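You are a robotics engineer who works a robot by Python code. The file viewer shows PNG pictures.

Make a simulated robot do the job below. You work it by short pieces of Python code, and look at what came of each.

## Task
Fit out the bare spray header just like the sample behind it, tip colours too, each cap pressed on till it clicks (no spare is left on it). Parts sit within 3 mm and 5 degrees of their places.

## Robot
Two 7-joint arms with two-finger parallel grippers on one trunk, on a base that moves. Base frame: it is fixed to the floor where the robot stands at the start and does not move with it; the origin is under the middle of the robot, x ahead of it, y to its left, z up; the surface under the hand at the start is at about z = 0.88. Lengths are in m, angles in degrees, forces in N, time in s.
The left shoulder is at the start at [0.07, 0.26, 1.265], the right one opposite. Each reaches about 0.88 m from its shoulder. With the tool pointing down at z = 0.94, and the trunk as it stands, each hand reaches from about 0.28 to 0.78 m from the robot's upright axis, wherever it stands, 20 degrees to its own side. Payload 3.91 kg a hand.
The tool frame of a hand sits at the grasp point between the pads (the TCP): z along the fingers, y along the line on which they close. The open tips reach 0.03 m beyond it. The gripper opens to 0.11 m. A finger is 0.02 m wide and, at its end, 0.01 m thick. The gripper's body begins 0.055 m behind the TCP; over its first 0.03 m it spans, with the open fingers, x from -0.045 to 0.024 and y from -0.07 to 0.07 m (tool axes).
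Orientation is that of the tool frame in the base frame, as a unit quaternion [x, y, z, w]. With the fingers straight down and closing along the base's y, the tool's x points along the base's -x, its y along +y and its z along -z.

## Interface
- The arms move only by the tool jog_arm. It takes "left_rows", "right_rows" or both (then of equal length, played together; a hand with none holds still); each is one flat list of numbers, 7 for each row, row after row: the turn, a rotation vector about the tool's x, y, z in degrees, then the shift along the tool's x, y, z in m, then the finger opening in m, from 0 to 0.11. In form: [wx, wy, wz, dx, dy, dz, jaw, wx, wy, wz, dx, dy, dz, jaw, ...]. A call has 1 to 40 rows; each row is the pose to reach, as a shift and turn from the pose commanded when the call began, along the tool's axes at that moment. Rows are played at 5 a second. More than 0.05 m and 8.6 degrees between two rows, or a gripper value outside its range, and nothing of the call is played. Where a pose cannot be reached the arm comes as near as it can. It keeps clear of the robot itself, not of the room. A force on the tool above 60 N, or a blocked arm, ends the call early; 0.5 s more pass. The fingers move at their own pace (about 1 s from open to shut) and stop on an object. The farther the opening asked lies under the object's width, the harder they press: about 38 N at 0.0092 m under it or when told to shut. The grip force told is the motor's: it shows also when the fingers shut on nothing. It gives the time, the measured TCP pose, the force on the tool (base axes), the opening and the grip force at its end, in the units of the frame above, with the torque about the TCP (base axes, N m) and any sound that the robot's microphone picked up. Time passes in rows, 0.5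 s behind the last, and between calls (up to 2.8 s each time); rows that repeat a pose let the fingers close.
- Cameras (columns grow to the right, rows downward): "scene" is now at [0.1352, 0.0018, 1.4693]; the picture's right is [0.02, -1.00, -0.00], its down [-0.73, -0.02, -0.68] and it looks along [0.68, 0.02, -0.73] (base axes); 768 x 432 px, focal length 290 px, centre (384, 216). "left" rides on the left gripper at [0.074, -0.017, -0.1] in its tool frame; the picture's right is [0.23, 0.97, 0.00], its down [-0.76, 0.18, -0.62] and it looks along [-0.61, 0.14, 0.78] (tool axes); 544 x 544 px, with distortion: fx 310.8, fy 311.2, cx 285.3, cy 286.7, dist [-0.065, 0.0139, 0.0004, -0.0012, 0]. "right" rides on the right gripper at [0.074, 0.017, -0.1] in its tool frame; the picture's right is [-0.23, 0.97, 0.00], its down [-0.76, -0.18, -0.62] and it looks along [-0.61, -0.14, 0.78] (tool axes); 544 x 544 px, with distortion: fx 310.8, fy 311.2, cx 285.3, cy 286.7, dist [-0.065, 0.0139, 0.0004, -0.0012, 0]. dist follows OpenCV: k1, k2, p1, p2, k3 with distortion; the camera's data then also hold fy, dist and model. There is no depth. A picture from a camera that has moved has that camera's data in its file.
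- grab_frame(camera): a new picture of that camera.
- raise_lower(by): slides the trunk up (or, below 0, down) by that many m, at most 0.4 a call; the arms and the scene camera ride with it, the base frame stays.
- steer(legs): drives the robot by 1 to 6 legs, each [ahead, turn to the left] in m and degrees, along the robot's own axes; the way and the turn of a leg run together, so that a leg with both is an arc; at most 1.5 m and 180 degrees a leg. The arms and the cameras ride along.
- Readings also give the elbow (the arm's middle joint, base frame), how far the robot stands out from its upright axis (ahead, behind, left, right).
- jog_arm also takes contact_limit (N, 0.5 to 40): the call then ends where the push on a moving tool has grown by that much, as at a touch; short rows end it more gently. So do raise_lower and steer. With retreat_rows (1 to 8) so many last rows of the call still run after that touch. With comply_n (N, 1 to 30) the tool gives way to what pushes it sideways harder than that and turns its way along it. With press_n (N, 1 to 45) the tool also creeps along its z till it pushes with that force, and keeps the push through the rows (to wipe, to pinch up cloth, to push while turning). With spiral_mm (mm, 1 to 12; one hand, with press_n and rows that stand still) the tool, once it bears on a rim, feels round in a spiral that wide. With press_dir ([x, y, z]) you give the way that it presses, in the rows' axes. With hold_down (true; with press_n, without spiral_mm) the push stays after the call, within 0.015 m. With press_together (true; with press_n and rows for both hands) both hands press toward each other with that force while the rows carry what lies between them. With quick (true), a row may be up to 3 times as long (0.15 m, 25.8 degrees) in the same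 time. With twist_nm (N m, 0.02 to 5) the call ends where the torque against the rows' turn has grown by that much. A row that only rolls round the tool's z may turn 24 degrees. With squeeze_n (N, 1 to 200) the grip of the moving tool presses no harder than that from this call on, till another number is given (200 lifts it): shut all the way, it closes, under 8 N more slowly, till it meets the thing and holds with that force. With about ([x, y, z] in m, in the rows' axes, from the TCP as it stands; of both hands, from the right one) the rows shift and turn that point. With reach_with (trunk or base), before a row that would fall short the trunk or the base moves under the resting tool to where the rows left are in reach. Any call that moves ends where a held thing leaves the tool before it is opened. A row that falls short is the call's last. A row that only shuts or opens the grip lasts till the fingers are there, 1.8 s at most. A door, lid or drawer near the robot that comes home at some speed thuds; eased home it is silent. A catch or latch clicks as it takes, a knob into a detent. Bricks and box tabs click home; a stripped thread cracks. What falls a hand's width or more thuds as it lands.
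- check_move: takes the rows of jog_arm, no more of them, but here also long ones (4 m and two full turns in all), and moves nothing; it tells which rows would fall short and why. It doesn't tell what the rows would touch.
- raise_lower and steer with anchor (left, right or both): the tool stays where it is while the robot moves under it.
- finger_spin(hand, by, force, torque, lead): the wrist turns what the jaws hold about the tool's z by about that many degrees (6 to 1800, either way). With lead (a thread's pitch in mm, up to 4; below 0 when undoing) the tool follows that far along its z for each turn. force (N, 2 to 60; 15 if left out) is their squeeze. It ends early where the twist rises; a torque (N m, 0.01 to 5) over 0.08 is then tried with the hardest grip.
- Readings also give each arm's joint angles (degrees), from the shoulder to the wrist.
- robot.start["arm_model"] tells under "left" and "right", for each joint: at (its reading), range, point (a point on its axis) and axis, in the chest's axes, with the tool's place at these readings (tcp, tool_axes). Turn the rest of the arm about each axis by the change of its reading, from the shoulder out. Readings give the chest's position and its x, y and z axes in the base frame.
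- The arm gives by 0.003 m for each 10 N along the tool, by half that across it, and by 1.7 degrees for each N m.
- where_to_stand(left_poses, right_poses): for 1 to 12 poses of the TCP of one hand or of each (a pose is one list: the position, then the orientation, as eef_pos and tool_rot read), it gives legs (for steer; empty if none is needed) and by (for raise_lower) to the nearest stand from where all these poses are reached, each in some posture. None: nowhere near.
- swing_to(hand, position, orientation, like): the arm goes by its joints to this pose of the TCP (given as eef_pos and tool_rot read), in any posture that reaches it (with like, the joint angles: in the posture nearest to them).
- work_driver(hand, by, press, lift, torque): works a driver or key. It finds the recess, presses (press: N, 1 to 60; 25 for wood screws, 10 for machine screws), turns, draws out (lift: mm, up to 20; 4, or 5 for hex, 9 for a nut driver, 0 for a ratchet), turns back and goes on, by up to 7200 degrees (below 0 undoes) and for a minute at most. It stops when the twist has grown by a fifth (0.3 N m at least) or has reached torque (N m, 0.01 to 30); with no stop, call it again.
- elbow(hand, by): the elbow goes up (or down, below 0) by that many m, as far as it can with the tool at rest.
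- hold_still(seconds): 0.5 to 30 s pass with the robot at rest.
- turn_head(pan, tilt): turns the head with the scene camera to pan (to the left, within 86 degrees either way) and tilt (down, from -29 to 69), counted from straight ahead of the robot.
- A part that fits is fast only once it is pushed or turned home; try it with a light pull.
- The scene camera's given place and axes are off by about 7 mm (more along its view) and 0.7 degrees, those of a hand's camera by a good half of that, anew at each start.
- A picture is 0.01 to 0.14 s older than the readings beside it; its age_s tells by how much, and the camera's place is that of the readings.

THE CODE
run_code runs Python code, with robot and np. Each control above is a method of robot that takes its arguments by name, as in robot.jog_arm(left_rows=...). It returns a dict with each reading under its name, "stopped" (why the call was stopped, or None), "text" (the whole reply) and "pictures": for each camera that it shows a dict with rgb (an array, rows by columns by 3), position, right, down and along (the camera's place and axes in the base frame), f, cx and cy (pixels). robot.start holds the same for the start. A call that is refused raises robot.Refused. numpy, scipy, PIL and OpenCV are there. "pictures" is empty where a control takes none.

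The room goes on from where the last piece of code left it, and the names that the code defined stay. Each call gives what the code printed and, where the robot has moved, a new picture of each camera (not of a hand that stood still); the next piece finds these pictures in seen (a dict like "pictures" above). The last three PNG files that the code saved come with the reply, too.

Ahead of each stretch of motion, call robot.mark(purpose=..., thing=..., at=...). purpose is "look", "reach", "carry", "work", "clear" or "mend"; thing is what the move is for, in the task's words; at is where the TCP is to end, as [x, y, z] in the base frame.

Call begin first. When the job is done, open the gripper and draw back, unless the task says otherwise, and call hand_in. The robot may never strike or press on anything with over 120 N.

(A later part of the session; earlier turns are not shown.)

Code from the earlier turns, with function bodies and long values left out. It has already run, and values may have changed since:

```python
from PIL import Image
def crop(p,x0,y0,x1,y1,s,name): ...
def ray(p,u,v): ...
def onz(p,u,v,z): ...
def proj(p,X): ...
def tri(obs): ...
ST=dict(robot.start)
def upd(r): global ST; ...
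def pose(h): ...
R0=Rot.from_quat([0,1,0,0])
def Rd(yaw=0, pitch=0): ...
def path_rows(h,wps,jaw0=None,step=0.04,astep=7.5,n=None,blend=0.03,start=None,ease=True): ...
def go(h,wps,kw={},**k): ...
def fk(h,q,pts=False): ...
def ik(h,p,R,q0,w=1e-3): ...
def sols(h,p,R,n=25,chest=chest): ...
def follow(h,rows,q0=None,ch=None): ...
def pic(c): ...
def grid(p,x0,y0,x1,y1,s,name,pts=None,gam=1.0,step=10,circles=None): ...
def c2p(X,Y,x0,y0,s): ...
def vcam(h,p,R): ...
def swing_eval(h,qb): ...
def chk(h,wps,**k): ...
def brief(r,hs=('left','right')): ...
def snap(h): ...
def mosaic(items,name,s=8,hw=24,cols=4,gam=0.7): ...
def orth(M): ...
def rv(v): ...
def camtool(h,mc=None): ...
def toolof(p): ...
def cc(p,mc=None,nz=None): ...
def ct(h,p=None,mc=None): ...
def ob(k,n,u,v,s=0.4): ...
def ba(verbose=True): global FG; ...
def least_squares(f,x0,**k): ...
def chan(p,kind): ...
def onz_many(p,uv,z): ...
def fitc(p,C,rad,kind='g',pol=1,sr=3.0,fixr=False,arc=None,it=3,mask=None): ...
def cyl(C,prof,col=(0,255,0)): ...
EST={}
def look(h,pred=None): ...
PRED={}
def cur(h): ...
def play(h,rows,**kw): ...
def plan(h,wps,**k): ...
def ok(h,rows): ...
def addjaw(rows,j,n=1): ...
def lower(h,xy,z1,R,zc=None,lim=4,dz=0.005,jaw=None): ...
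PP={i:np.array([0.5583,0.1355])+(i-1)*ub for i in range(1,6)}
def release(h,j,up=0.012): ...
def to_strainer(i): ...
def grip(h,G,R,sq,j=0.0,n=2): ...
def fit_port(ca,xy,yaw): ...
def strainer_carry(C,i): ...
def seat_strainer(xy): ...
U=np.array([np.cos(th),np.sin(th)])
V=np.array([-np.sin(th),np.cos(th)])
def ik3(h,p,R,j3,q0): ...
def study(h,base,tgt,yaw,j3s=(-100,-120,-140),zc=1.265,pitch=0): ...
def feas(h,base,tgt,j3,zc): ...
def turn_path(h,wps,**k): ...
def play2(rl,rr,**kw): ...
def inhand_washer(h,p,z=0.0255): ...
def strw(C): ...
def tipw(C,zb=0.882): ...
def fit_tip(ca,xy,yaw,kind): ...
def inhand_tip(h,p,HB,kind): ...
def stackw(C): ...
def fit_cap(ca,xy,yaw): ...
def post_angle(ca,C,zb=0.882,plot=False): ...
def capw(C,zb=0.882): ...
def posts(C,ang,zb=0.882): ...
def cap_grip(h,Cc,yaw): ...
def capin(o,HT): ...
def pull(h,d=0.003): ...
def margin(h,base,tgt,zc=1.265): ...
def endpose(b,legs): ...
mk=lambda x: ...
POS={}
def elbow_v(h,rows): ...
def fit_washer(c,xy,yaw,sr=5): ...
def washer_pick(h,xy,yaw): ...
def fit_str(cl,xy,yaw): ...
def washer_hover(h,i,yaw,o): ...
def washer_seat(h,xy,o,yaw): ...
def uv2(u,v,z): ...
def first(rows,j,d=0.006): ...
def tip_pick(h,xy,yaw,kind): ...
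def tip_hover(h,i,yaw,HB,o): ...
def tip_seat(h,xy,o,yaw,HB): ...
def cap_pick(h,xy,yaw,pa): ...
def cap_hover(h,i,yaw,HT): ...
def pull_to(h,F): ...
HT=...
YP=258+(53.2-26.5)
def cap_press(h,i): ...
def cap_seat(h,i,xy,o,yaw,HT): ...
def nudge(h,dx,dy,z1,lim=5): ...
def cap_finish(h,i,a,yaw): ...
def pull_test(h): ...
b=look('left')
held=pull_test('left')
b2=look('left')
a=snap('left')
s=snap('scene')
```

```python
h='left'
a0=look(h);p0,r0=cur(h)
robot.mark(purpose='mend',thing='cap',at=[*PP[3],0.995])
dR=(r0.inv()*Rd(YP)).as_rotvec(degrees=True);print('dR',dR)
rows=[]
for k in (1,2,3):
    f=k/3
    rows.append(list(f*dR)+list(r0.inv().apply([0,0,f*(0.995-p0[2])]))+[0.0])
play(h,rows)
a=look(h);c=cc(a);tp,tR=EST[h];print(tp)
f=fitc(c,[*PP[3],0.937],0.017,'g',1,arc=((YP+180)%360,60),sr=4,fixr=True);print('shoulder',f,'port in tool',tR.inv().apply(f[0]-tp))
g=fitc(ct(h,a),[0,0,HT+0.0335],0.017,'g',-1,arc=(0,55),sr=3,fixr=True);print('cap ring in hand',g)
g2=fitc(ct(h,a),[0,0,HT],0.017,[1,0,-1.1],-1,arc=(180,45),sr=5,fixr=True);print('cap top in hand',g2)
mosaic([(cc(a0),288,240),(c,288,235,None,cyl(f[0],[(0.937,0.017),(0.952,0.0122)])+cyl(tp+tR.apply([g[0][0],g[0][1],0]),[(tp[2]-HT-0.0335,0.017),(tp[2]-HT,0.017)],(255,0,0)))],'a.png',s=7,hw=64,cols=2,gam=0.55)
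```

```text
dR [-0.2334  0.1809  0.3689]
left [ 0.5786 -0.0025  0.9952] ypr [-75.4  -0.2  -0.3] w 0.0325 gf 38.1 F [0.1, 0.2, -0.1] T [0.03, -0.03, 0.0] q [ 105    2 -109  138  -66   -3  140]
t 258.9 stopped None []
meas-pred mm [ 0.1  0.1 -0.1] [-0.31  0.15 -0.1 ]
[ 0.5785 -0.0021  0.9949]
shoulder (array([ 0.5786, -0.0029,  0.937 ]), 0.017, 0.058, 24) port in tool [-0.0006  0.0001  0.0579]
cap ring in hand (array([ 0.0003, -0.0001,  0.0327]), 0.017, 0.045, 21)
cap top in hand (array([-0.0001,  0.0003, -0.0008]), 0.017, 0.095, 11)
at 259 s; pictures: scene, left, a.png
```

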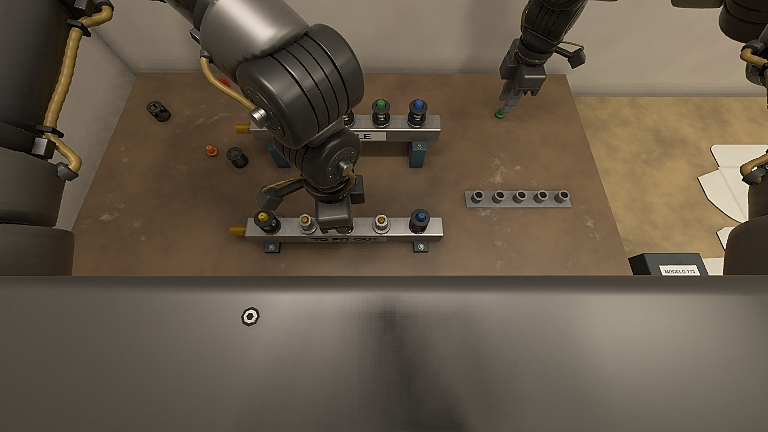

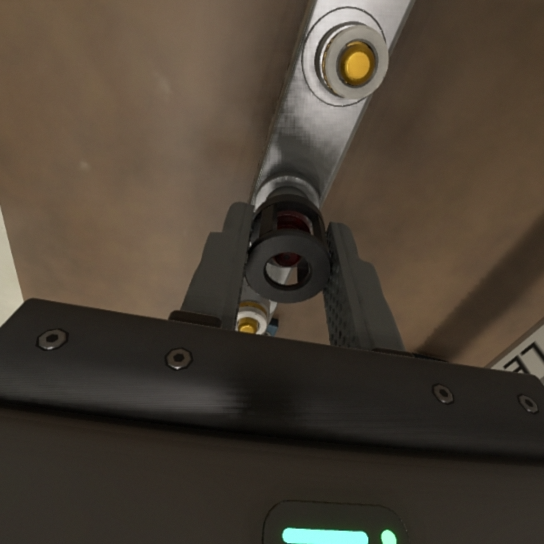

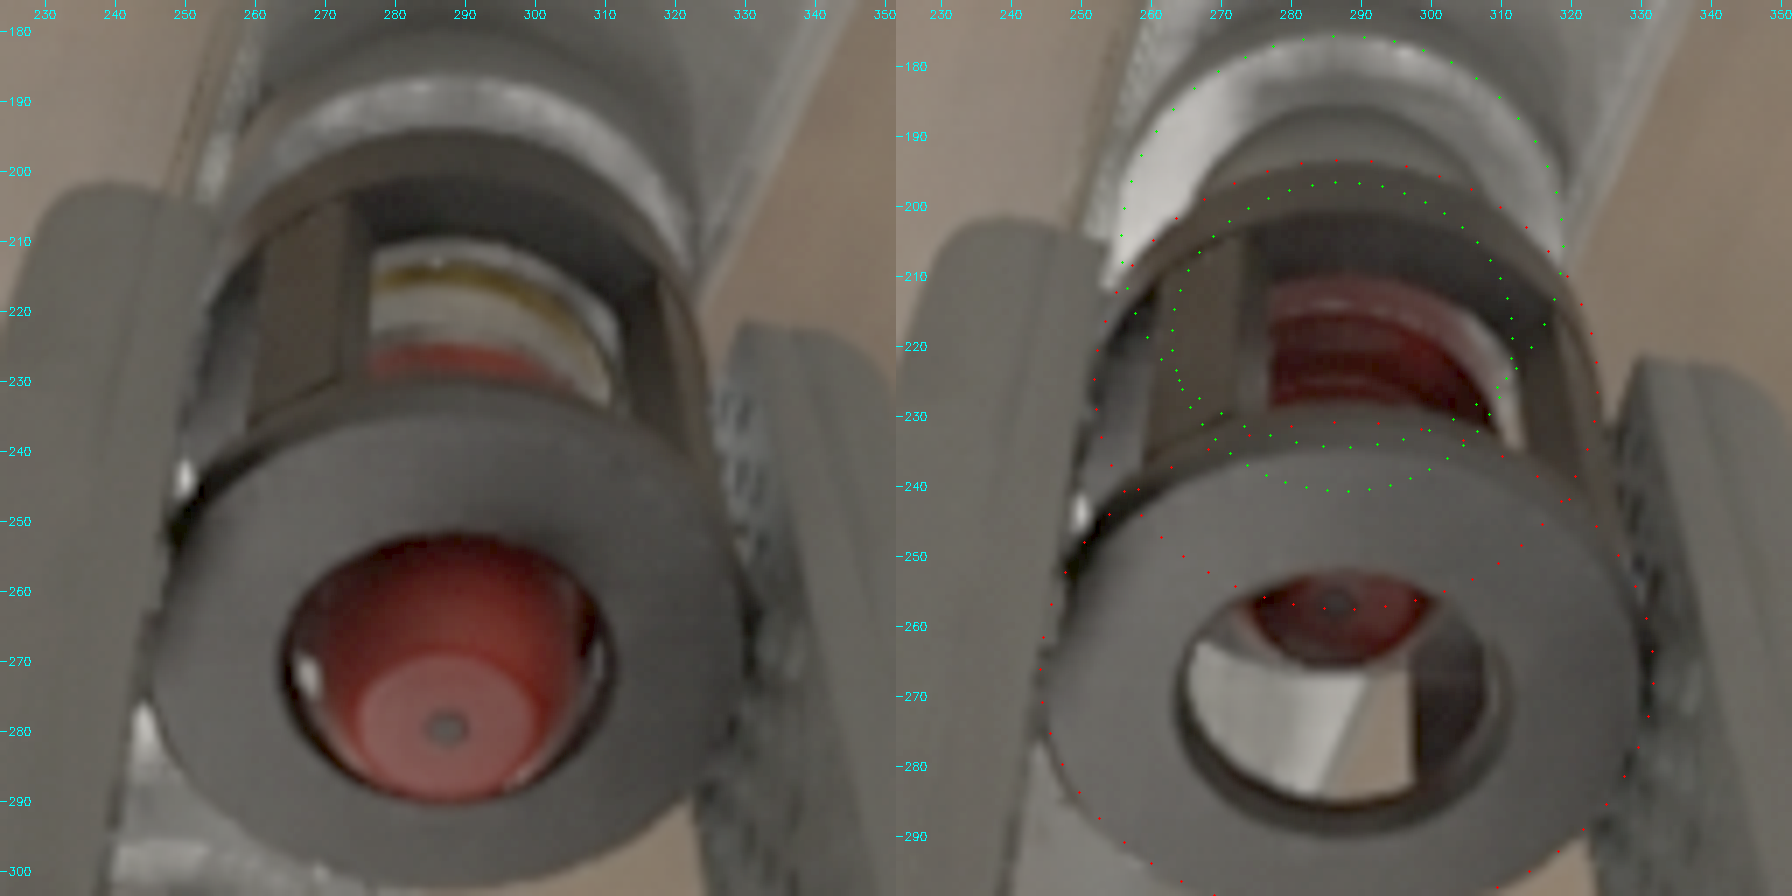

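```python
robot.mark(purpose='mend',thing='cap',at=[*PP[3],0.975])
a=nudge(h,-0.0008,0.0002,0.971)
c=cc(a);tp,tR=EST[h];print(tp)
mosaic([(c,288,240)],'a.png',s=7,hw=64,cols=1,gam=0.55)
```

```text
left [ 0.5788 -0.003   0.9846] ypr [-75.5   0.2   0. ] w 0.0325 gf 38.1 F [-0.5, 1.3, -0.4] T [0.04, 0.0, -0.03] q [ 104    2 -110  138  -67   -5  139]
t 260.5 stopped stopped in row 5 (left hand): the force on the tool changed by as much as was asked; the commanded pose now lies on the row's line, as far along as the tool got ["stopped in row 5 (left hand): the force on the tool changed by as much as was asked; the commanded pose now lies on the row's line, as far along as the tool got"]
z 0.9844366929368478
[ 0.5785 -0.0025  0.9844]
at 260 s; pictures: scene, left, a.png
```

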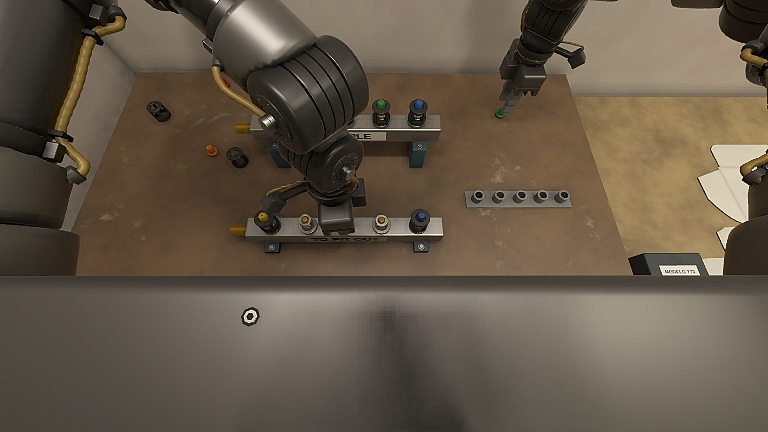

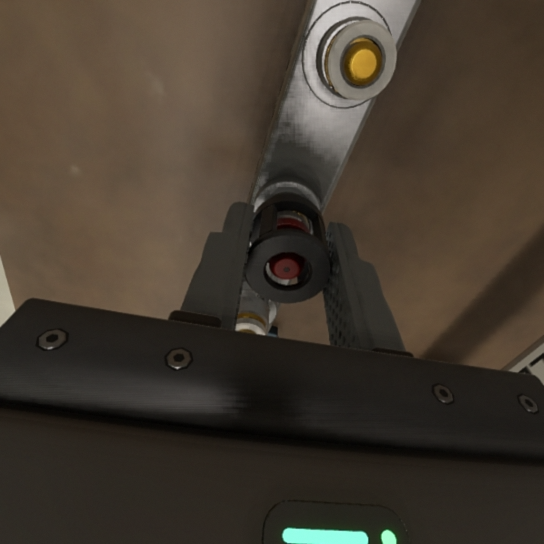

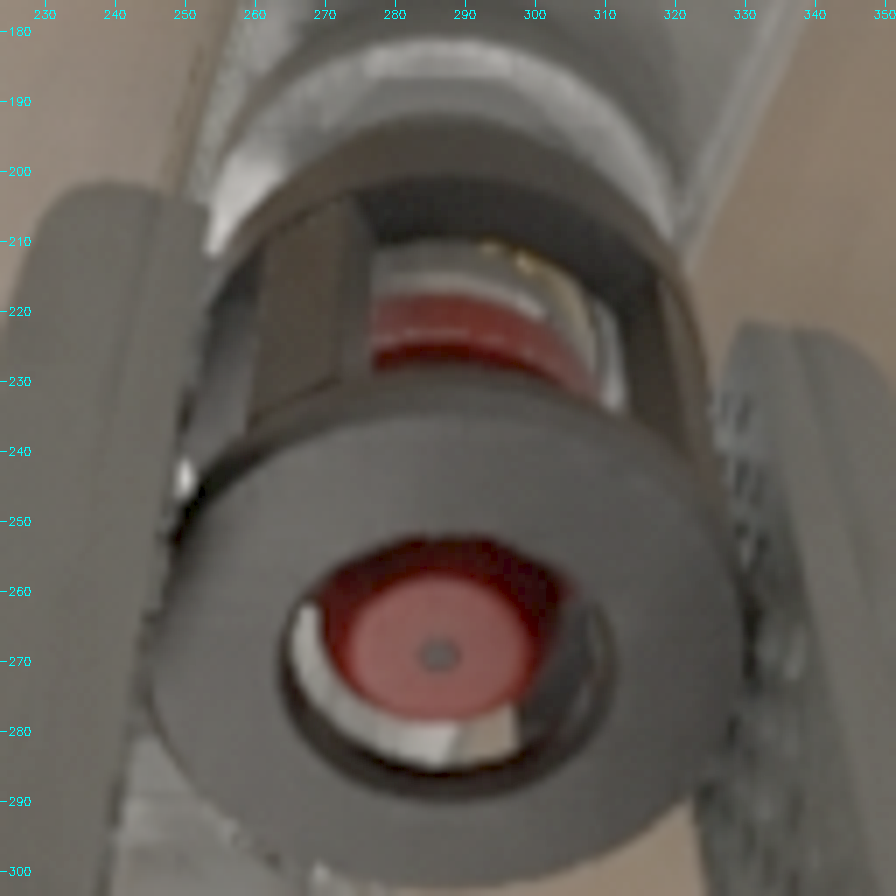

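```python
robot.mark(purpose='work',thing='cap',at=[*PP[3],0.974])
p0=cur(h)[0]
rows=[[0,0,0,0,0,z,0.0] for z in np.linspace(0,p0[2]-0.970,5)[1:]]
play(h,rows,contact_limit=9);a=look(h);print('z',EST[h][0][2])
mosaic([(cc(a),288,240)],'a.png',s=7,hw=64,cols=1,gam=0.55)
```

```text
left [ 0.5787 -0.0008  0.974 ] ypr [-75.5  -0.2  -0.1] w 0.0325 gf 37.9 F [-0.1, 1.7, -1.7] T [0.0, 0.0, -0.06] q [ 102    2 -111  137  -67   -7  139]
t 261.9 stopped stopped in row 4 (left hand): the force on the tool changed by as much as was asked; the commanded pose now lies on the row's line, as far along as the tool got ['heard: snap', "stopped in row 4 (left hand): the force on the tool changed by as much as was asked; the commanded pose now lies on the row's line, as far along as the tool got"]
z 0.9733041602645625
at 262 s; pictures: scene, left, a.png
```

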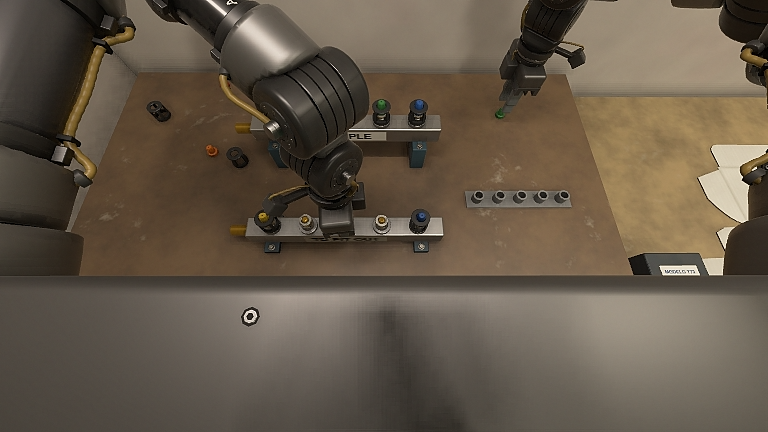

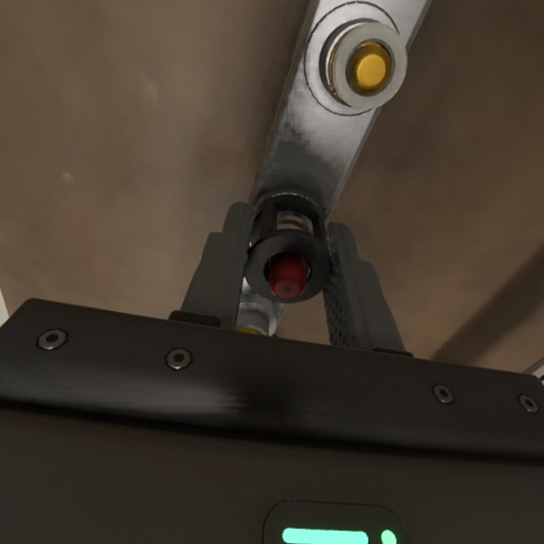

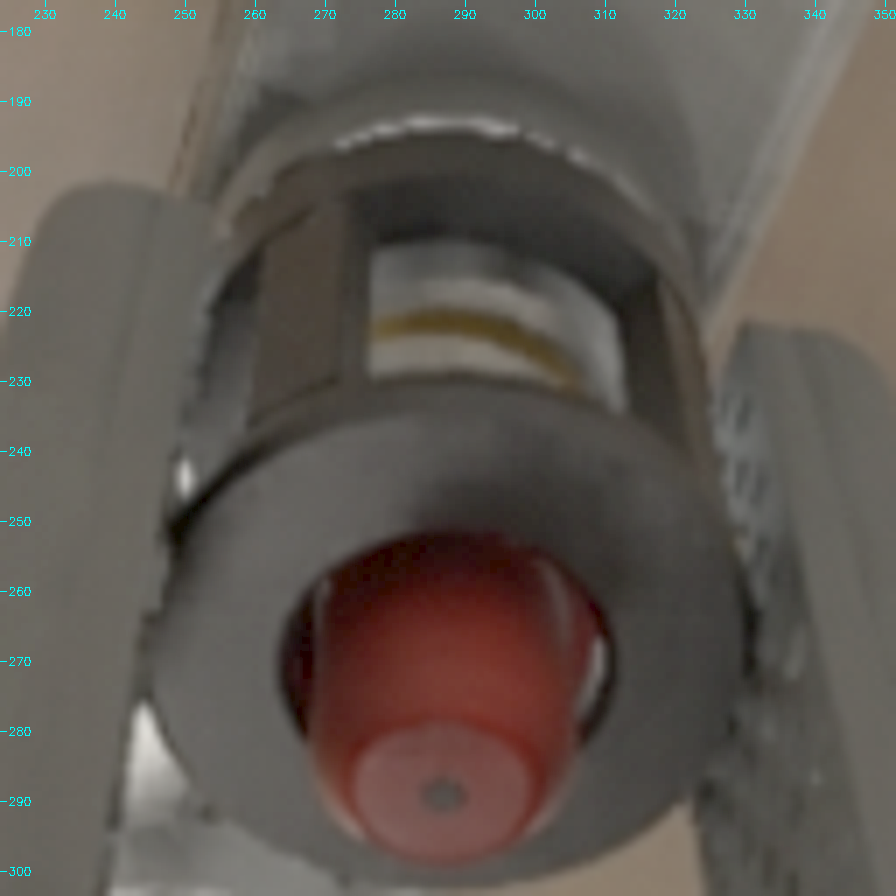

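```python
robot.mark(purpose='work',thing='cap',at=[*PP[3],0.975])
d=0.0018
r=play(h,[[0,0,0,0,0,-d/2,0.0]]+[[0,0,0,0,0,-d,0.0]]*3);PRED[h]=None;EST[h]=None
b=look(h);print(EST[h][0])
mosaic([(cc(a),288,240),(cc(b),288,240)],'a.png',s=7,hw=64,cols=2,gam=0.55)
```

```text
left [ 0.5787 -0.0009  0.974 ] ypr [-75.4  -0.   -0.3] w 0.0325 gf 38.3 F [-1.1, 2.5, -7.0] T [-0.13, 0.01, -0.03] q [ 102    2 -111  137  -67   -6  139]
t 262.8 stopped None []
[ 0.5783 -0.0014  0.9733]
at 263 s; pictures: scene, a.png
```

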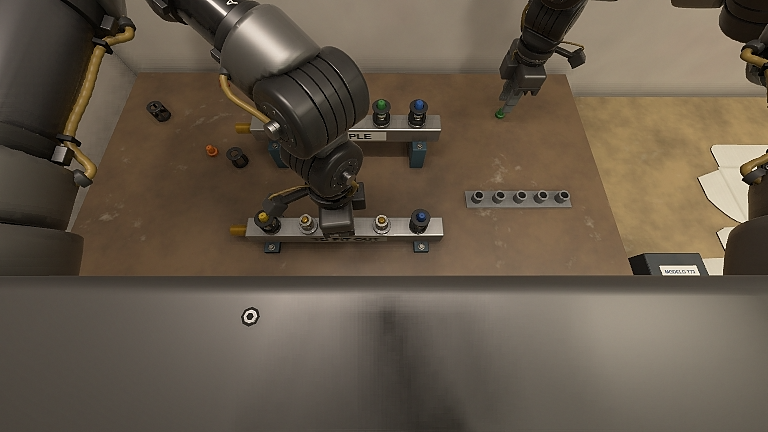

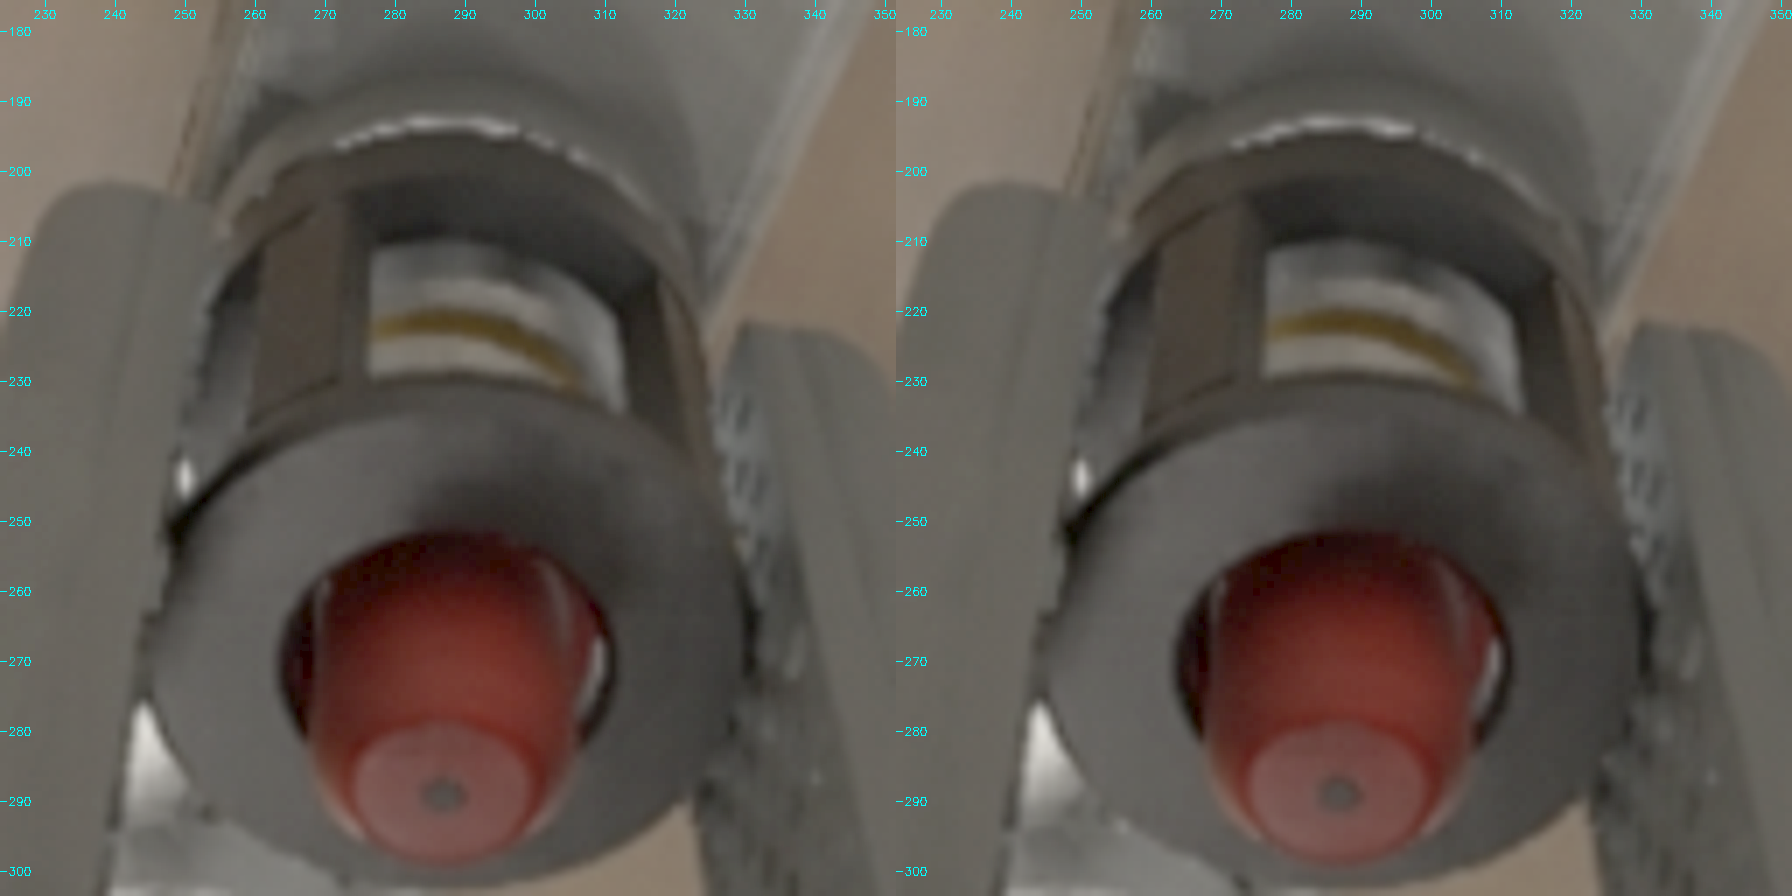

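```python
release('left',0.046)
b=look('left');P3done=b
HB,o,pa_=tip_pick('right',POS['tg'],98,'gr');print(HB,o)
mosaic([(cc(b),288,240)],'a.png',s=7,hw=64,cols=1,gam=0.55)
```

```text
left [ 0.5789 -0.0009  0.9738] ypr [-75.4  -0.   -0.3] w 0.0454 gf 0.0 F [-0.1, -0.2, 0.6] T [0.0, -0.03, 0.0] q [ 102    2 -111  137  -67   -6  139]
t 264.2 stopped None []
meas-pred mm [ 0.2 -0.  -0.2] [-0.01 -0.   -0.  ]
meas-pred mm [-0.1  0.3 -0.3] [-0.03 -0.03  0.18]
tip (array([ 0.942 , -0.3229,  0.888 ]), np.float64(0.011156635136759938), 0.055, 23) (array([ 0.9419, -0.3227,  0.882 ]), 0.0111, 0.063, 30)
[ 0.9412 -0.3213  0.9448] shift [ 0.0006 -0.0012]
right [ 0.9424 -0.3236  0.9212] ypr [98.1  0.   0. ] w 0.0134 gf 14.2 F [0.6, 0.8, 0.6] T [0.01, 0.01, 0.01] q [  96   24 -125   69  -61   16   48]
t 266.6 stopped None []
meas-pred mm [ 0.6 -0.2  1.4] [-0.01  0.03  0.09]
HB 0.03882867603591511
hole (array([0.0001, 0.0002, 0.0165]), np.float64(0.0012109790044081805), 0.024, 72)
0.03882867603591511 [0.0001 0.0002 0.0165]
at 267 s; pictures: scene, right, left, b.png, a.png
```

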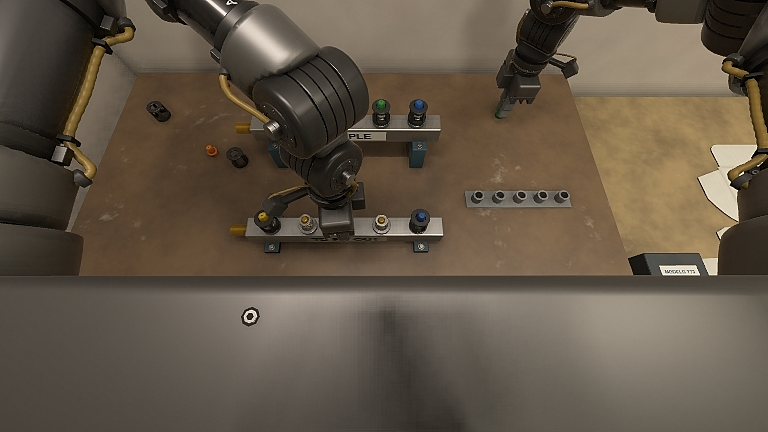

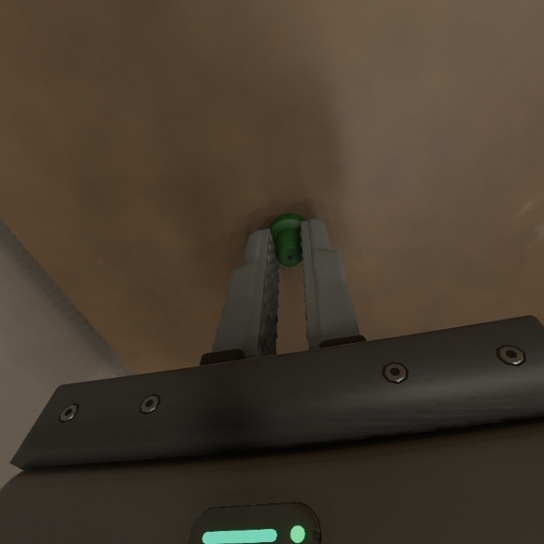

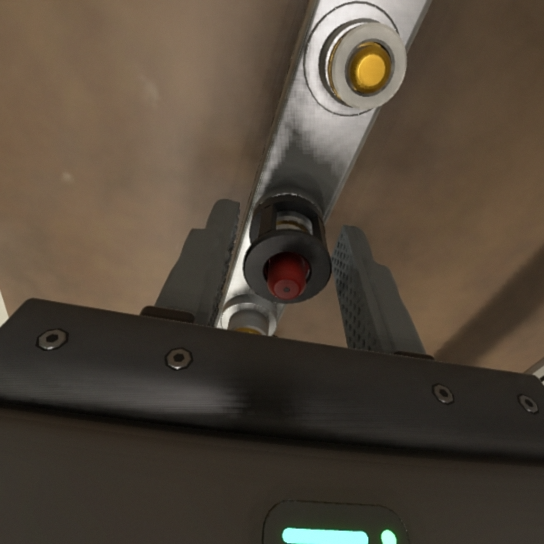

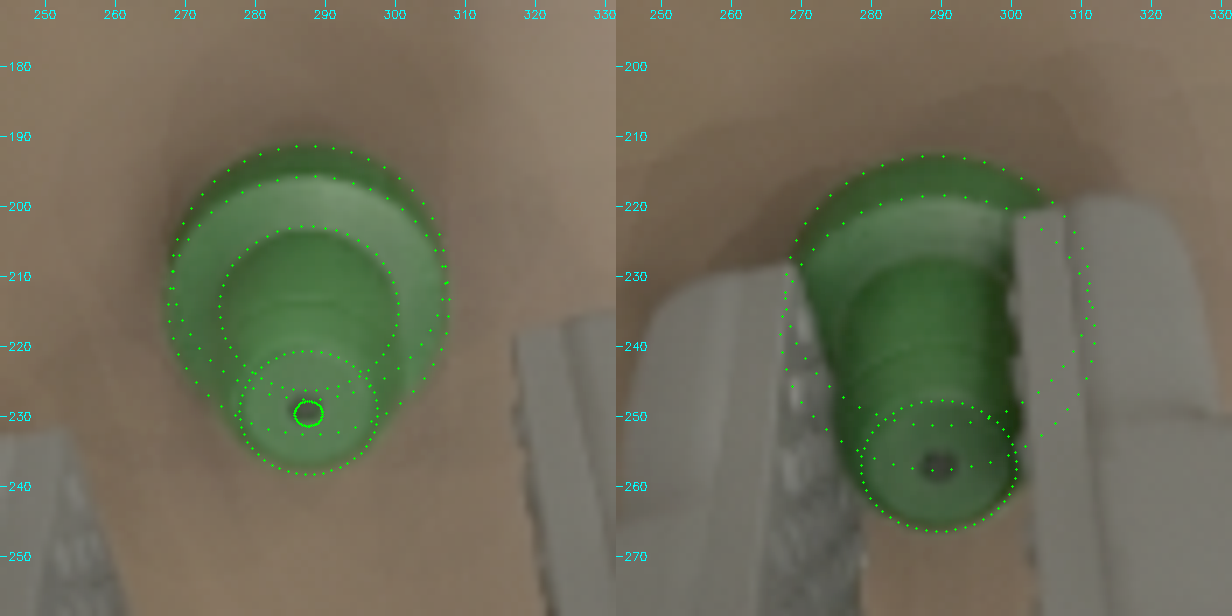

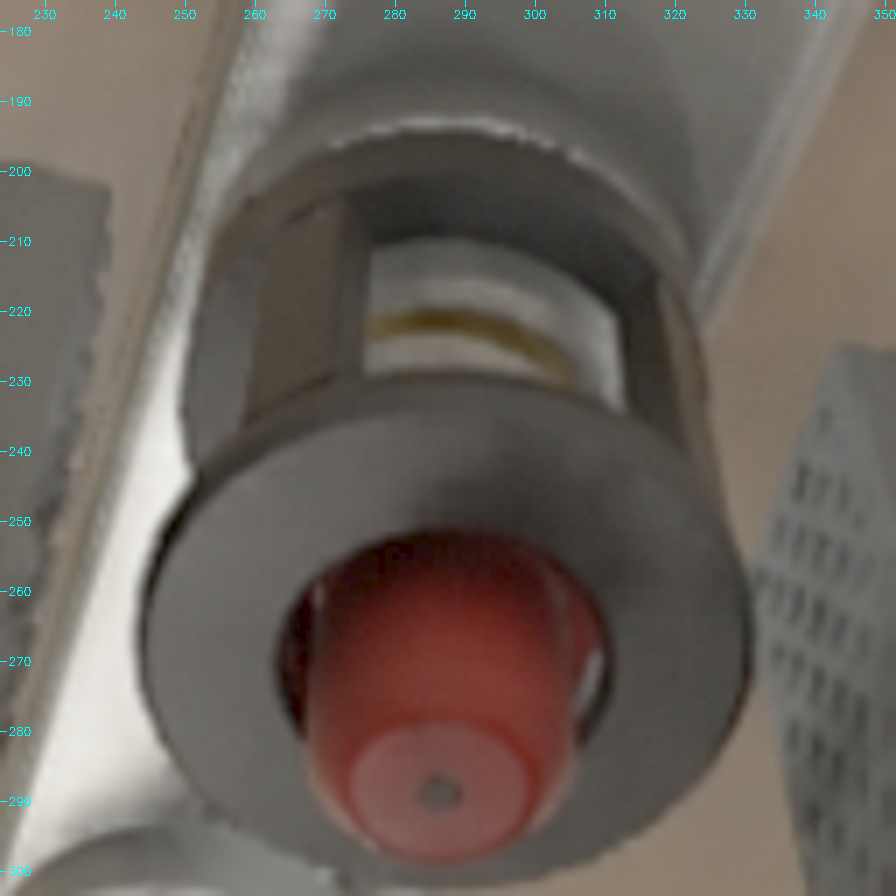

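```python
pl=cur('left')[0];pr=cur('right')[0]
YD=335
wl=[(pl+[0,0,0.075],Rd(YP),0.046),(uv2(0.64,0.17,1.065),Rd(YP+20),0.046),(np.r_[POS['cD'][:2],1.0],Rd(YD),0.046),(np.r_[POS['cD'][:2],0.962],Rd(YD),0.046)]
wr=[(pr+[0,0,0.05],Rd(98),0.0),(uv2(0.68,-0.33,1.065),Rd(98),0.0),(np.r_[PP[4],1.06],Rd(98),0.0),(np.r_[PP[4],1.024],Rd(98),0.0)]
N=21
rl=plan('left',wl,n=N,blend=0.025);rr=plan('right',wr,n=N,blend=0.025)
print(robot.check_move(left_rows=list(map(float,rl.ravel())),right_rows=list(map(float,rr.ravel())))['text'])
print(elbow_v('left',rl))
for rows,hh in ((rl,'left'),(rr,'right')):
    p0,r0=cur(hh);P=p0+r0.apply(rows[:,3:6]);print(np.round(np.c_[P[:,:2]@U,P[:,:2]@V,P[:,2]],3).T, np.abs(np.diff(rows[:,3:6],axis=0)).max())
```

```text
left hand would fall short: row 6 (row 6: joint 3, 4 at its end (1 is at the shoulder); short by 0.012 m and 2.0 degrees; another posture of the arm reaches the last pose; with reach_with the robot looks for a place from which the rows are in reach)
[0.086 0.094 0.118 0.126 0.095 0.155 0.212 0.264 0.31  0.344 0.36  0.368 0.371 0.371 0.367 0.36  0.35  0.335 0.319 0.314 0.313]
[[ 0.572  0.572  0.576  0.585  0.595  0.604  0.613  0.622  0.632  0.645  0.669  0.695  0.722  0.748  0.775  0.802  0.828  0.855  0.875  0.88   0.88 ]
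 [-0.084 -0.083 -0.068 -0.035 -0.     0.034  0.069  0.104  0.138  0.17   0.195  0.218  0.241  0.264  0.287  0.31   0.334  0.357  0.375  0.378  0.378]
 [ 0.991  1.027  1.048  1.051  1.054  1.056  1.058  1.061  1.063  1.063  1.057  1.05   1.043  1.036  1.028  1.021  1.014  1.007  0.993  0.973  0.962]] 0.03551807244498041
[[ 0.887  0.884  0.87   0.848  0.825  0.803  0.78   0.758  0.735  0.712  0.691  0.672  0.657  0.642  0.627  0.612  0.597  0.583  0.574  0.572  0.572]
 [-0.454 -0.452 -0.444 -0.431 -0.417 -0.404 -0.39  -0.377 -0.363 -0.349 -0.335 -0.316 -0.293 -0.269 -0.245 -0.221 -0.197 -0.173 -0.159 -0.155 -0.155]
 [ 0.935  0.961  0.978  0.989  0.999  1.009  1.019  1.03   1.04   1.05   1.06   1.064  1.064  1.063  1.063  1.062  1.061  1.06   1.049  1.032  1.024]] 0.0258591298040685
at 267 s; pictures: scene
```

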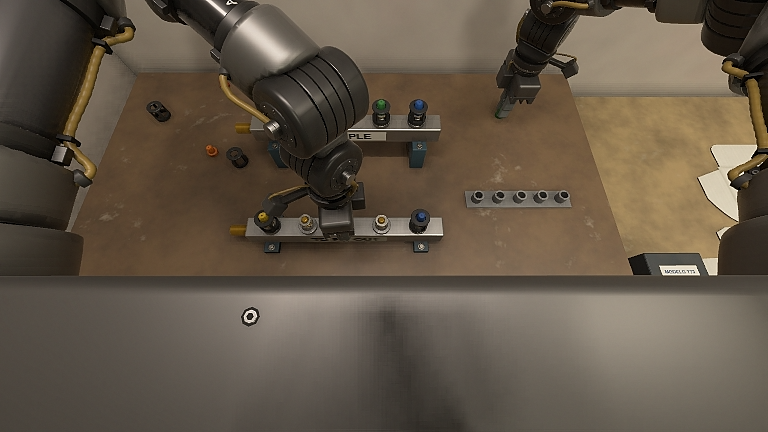

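```python
wl=[(pl+[0,0,0.062],Rd(YP),0.046),(uv2(0.66,-0.01,1.05),Rd(YP+8),0.046),(uv2(0.68,0.19,1.06),Rd(YP+28),0.046),(np.r_[POS['cD'][:2],1.0],Rd(YD),0.046),(np.r_[POS['cD'][:2],0.962],Rd(YD),0.046)]
rl=plan('left',wl,n=N,blend=0.025)
t=robot.check_move(left_rows=list(map(float,rl.ravel())),right_rows=list(map(float,rr.ravel())))['text'];print(t)
ev=elbow_v('left',rl);print(ev)
p0,r0=cur('left');P=p0+r0.apply(rl[:,3:6]);print(np.round(np.c_[P[:,:2]@U,P[:,:2]@V,P[:,2]],3).T)
if 'every row' in t and ev.max()<0.42:
    robot.mark(purpose='carry',thing='green tip',at=[*PP[4],1.024])
    play2(rl,rr)
    sh,hole,fl,c=tip_hover('right',4,98,HB,o)
```

```text
every row is in reach
[0.086 0.097 0.128 0.166 0.199 0.232 0.269 0.303 0.335 0.363 0.385 0.393 0.395 0.392 0.387 0.378 0.365 0.346 0.324 0.317 0.316]
[[ 0.572  0.575  0.593  0.62   0.647  0.661  0.665  0.669  0.673  0.676  0.683  0.703  0.729  0.754  0.78   0.805  0.83   0.856  0.875  0.88   0.88 ]
 [-0.084 -0.082 -0.066 -0.043 -0.02   0.009  0.045  0.08   0.116  0.151  0.185  0.212  0.236  0.26   0.284  0.308  0.332  0.356  0.374  0.378  0.378]
 [ 0.991  1.024  1.039  1.043  1.048  1.051  1.053  1.055  1.056  1.058  1.058  1.053  1.045  1.038  1.03   1.022  1.015  1.007  0.993  0.973  0.962]]
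left [0.8175 0.4976 0.9684] ypr [-24.8  -0.1   0.1] w 0.0454 gf 0.0 F [-0.1, 1.0, 0.7] T [-0.01, 0.05, -0.01] q [  98   38 -132   47  -66   29   70]
right [ 0.5874 -0.0732  1.0238] ypr [98.1  0.   0. ] w 0.0134 gf 14.5 F [0.4, -0.3, 0.1] T [-0.01, -0.04, -0.02] q [ 110   -8 -105  128  -64    6  134]
t 271.4 stopped None []
meas-pred mm [-0.4 -0.1 -0.1] [-0.   -0.04  0.11]
[ 0.588  -0.0724  1.0239]
shoulder (array([ 0.5878, -0.0732,  0.937 ]), 0.017, 0.063, 33) 
seal hole (array([ 0.5874, -0.0739,  0.9615]), 0.0067, 0.18, 38) 
flange (array([ 0.5871, -0.0737,  0.9545]), 0.0112, 0.061, 28)
hole (array([-0.0001,  0.0002,  0.0165]), np.float64(0.0012005312031591754), 0.048, 72)
at 271 s; pictures: scene, right, left, a.png
```

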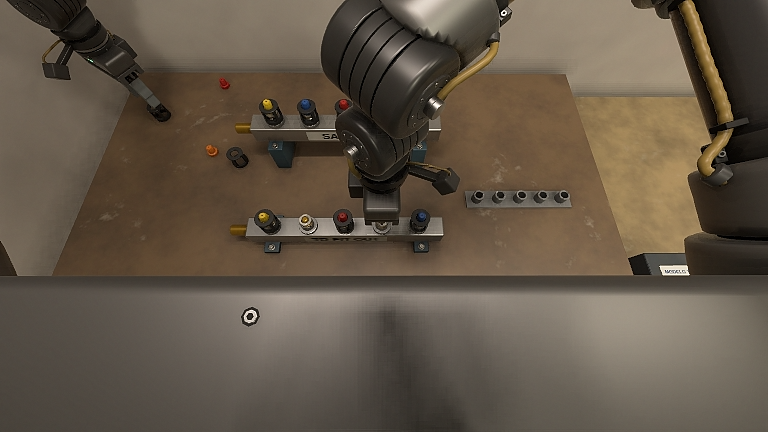

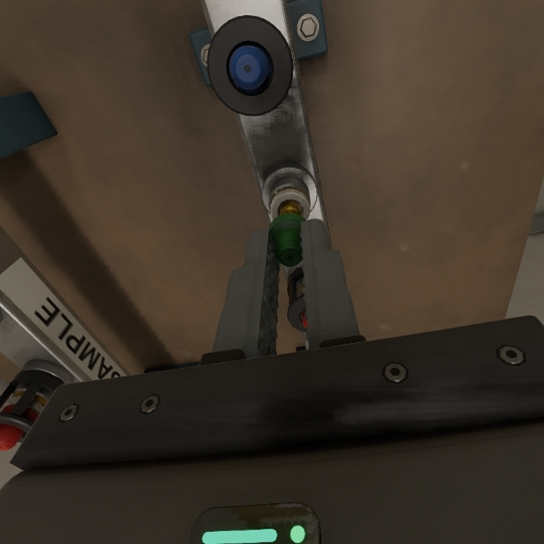

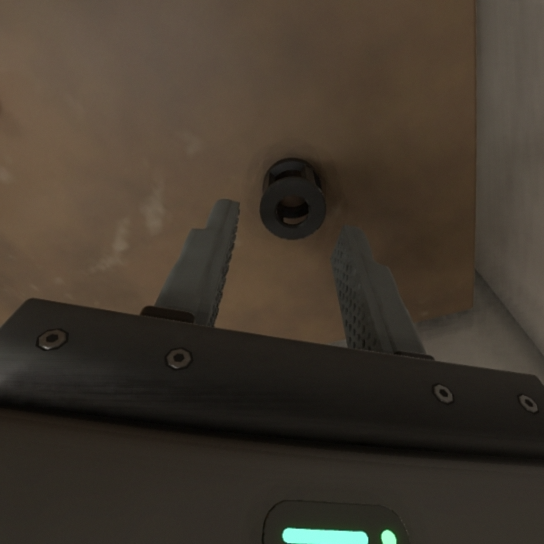

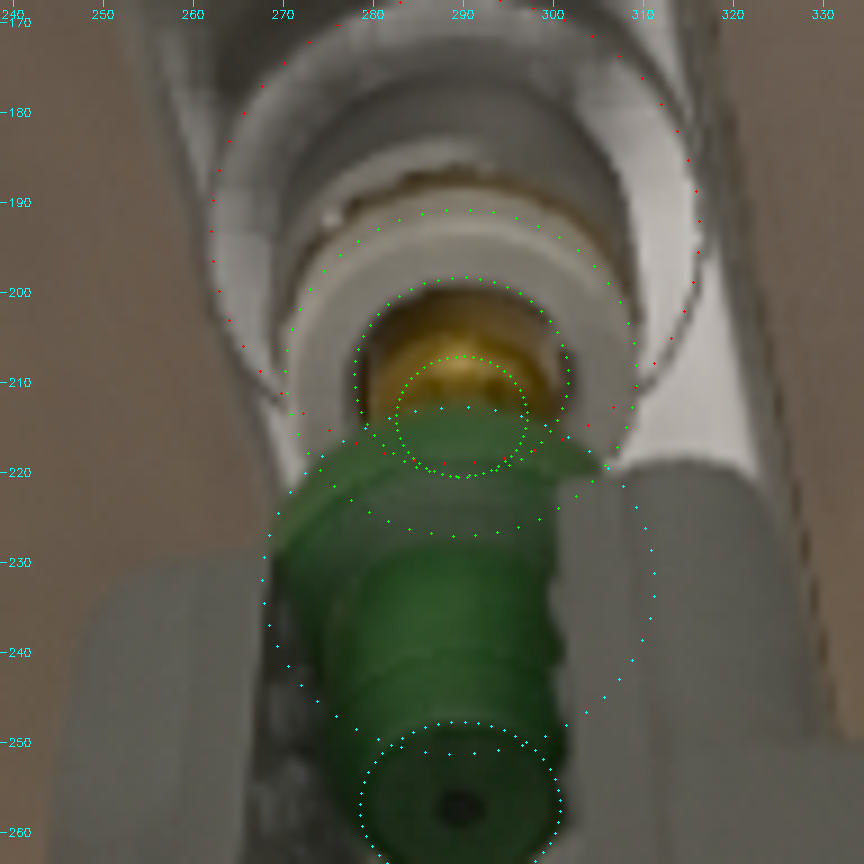

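```python
xy=(sh+hole+fl)/3;print(xy)
robot.mark(purpose='carry',thing='green tip',at=[*PP[4],1.001])
print(tip_seat('right',xy,o,98,HB))
```

```text
[ 0.5874 -0.0736]
right [ 0.5885 -0.0724  1.0059] ypr [97.5  0.1 -0.1] w 0.0134 gf 14.0 F [0.3, 0.1, 0.8] T [0.01, 0.0, 0.03] q [ 108   -8 -107  127  -64    3  134]
t 273.2 stopped stopped in row 7 (right hand): the force on the tool changed by as much as was asked; the commanded pose now lies on the row's line, as far along as the tool got ["stopped in row 7 (right hand): the force on the tool changed by as much as was asked; the commanded pose now lies on the row's line, as far along as the tool got"]
z 1.0054449709642785 expected 1.0013286760359152
TOO HIGH
False
at 273 s; pictures: scene, right, a.png
```

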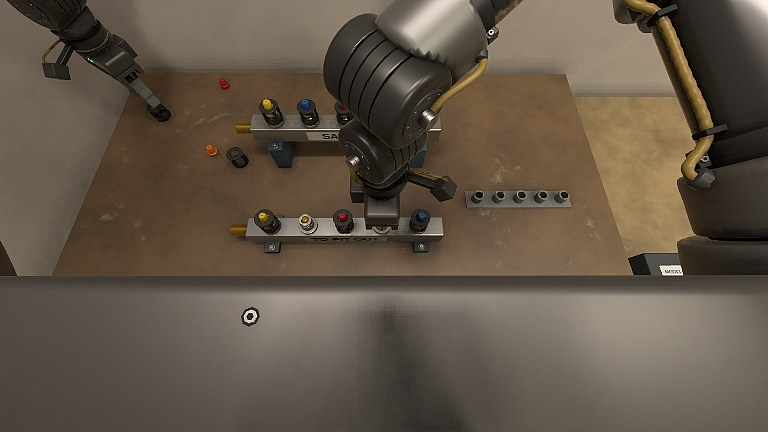

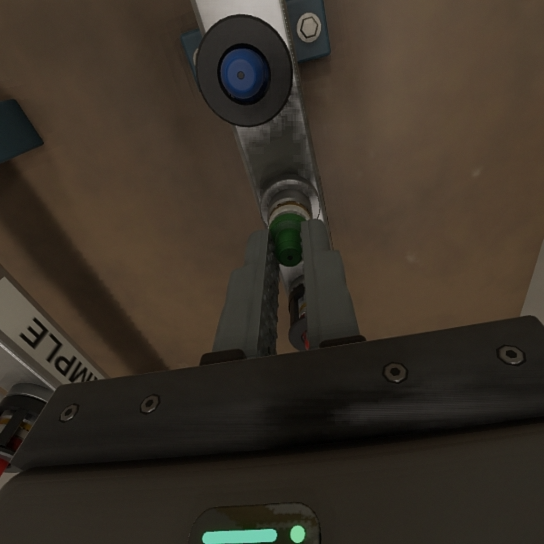

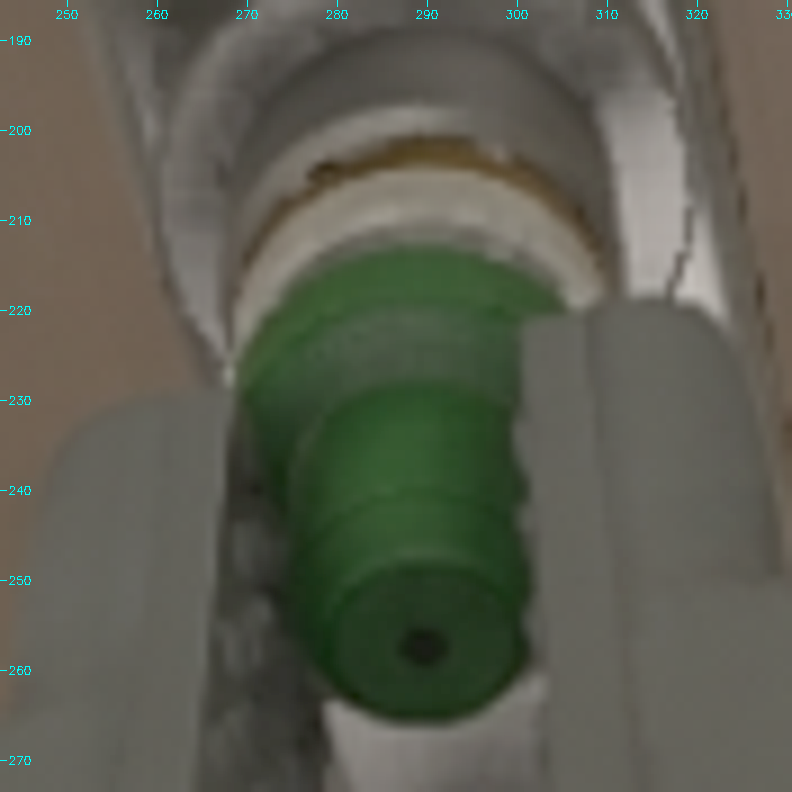

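```python
h='right';a=look(h);c=cc(a);tp,tR=EST[h];near=278
f1=fitc(c,[*PP[4],0.937],0.017,'g',1,arc=(near,80),sr=4,fixr=True)
f3=fitc(c,[*f1[0][:2],0.9545],0.0112,'y',1,arc=(near,60),sr=3,fixr=True)
f4=fitc(c,[*f1[0][:2],0.9565],0.011,'B',-1,arc=(near,65),sr=3,fixr=True)
for f in (f1,f3,f4): print(f,tR.inv().apply(f[0]-tp))
print(tp,(tR*R0.inv()).as_euler('ZYX',degrees=True))
o2,cb=inhand_tip(h,a,HB,'gr')
mosaic([(c,288,225,None,cyl(f1[0],[(0.937,0.017),(0.952,0.0122)],(255,0,0))+cyl(f4[0],[(0.9565,0.011),(0.9615,0.011)])+cyl(tp+tR.apply([o2[0],o2[1],0]),[(tp[2]-HB,0.011),(tp[2]-HB+0.0223,0.005)],(0,255,255)))],'a.png',s=10,hw=46,cols=1,gam=0.7)
```

```text
(array([ 0.5879, -0.0721,  0.937 ]), 0.017, 0.058, 28) [-0.      0.0005  0.0684]
(array([ 0.5878, -0.0724,  0.9545]), 0.0112, 0.053, 24) [0.0002 0.0006 0.0509]
(array([ 0.5877, -0.0741,  0.9565]), 0.011, 0.095, 23) [0.0019 0.0009 0.0489]
[ 0.5883 -0.072   1.0054] [97.5667  0.0484 -0.0436]
hole (array([-0.    ,  0.0002,  0.0165]), np.float64(0.0011876891560894153), 0.045, 72)
at 273 s; pictures: a.png
```

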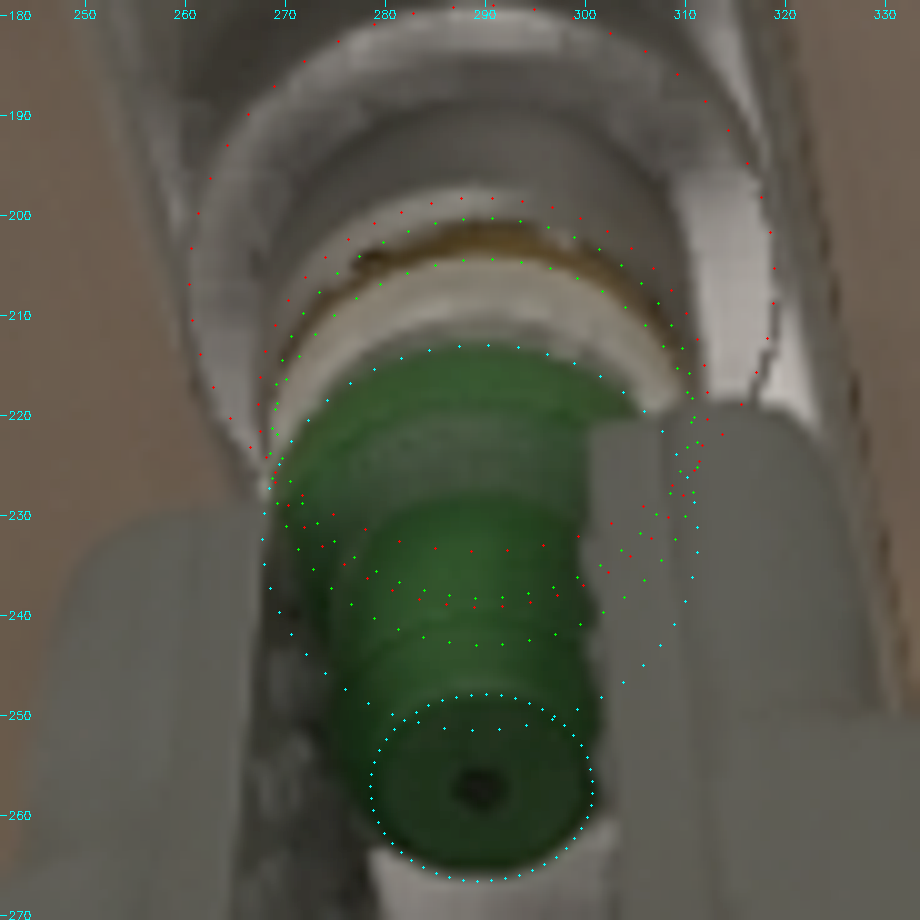

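```python
robot.mark(purpose='carry',thing='green tip',at=[*PP[4],1.001])
a=nudge(h,0.0004,0.0008,0.9965,lim=4)
z=EST[h][0][2]
if z<1.0033:
    release(h,0.028);b=look(h);mosaic([(cc(a),287,230),(cc(b),287,230)],'a.png',s=8,hw=46,cols=2,gam=0.65)
else: mosaic([(cc(a),288,225)],'a.png',s=10,hw=46,cols=1,gam=0.65)
```

```text
right [ 0.5881 -0.0742  1.0017] ypr [97.5  0.1 -0.1] w 0.0134 gf 14.3 F [-0.7, 0.3, 0.5] T [-0.01, -0.03, 0.01] q [ 108   -9 -107  127  -64    2  134]
t 274.4 stopped stopped in row 3 (right hand): the force on the tool changed by as much as was asked; the commanded pose now lies on the row's line, as far along as the tool got ["stopped in row 3 (right hand): the force on the tool changed by as much as was asked; the commanded pose now lies on the row's line, as far along as the tool got"]
z 1.002396687920564
right [ 0.5882 -0.0741  1.0015] ypr [97.5  0.1 -0.1] w 0.0281 gf 0.1 F [-0.4, -0.5, 0.3] T [0.0, -0.01, -0.01] q [ 108   -9 -107  127  -64    2  134]
t 275.1 stopped None []
meas-pred mm [ 0.1  0.1 -0.2] [-0.01 -0.   -0.01]
at 275 s; pictures: scene, right, a.png
```

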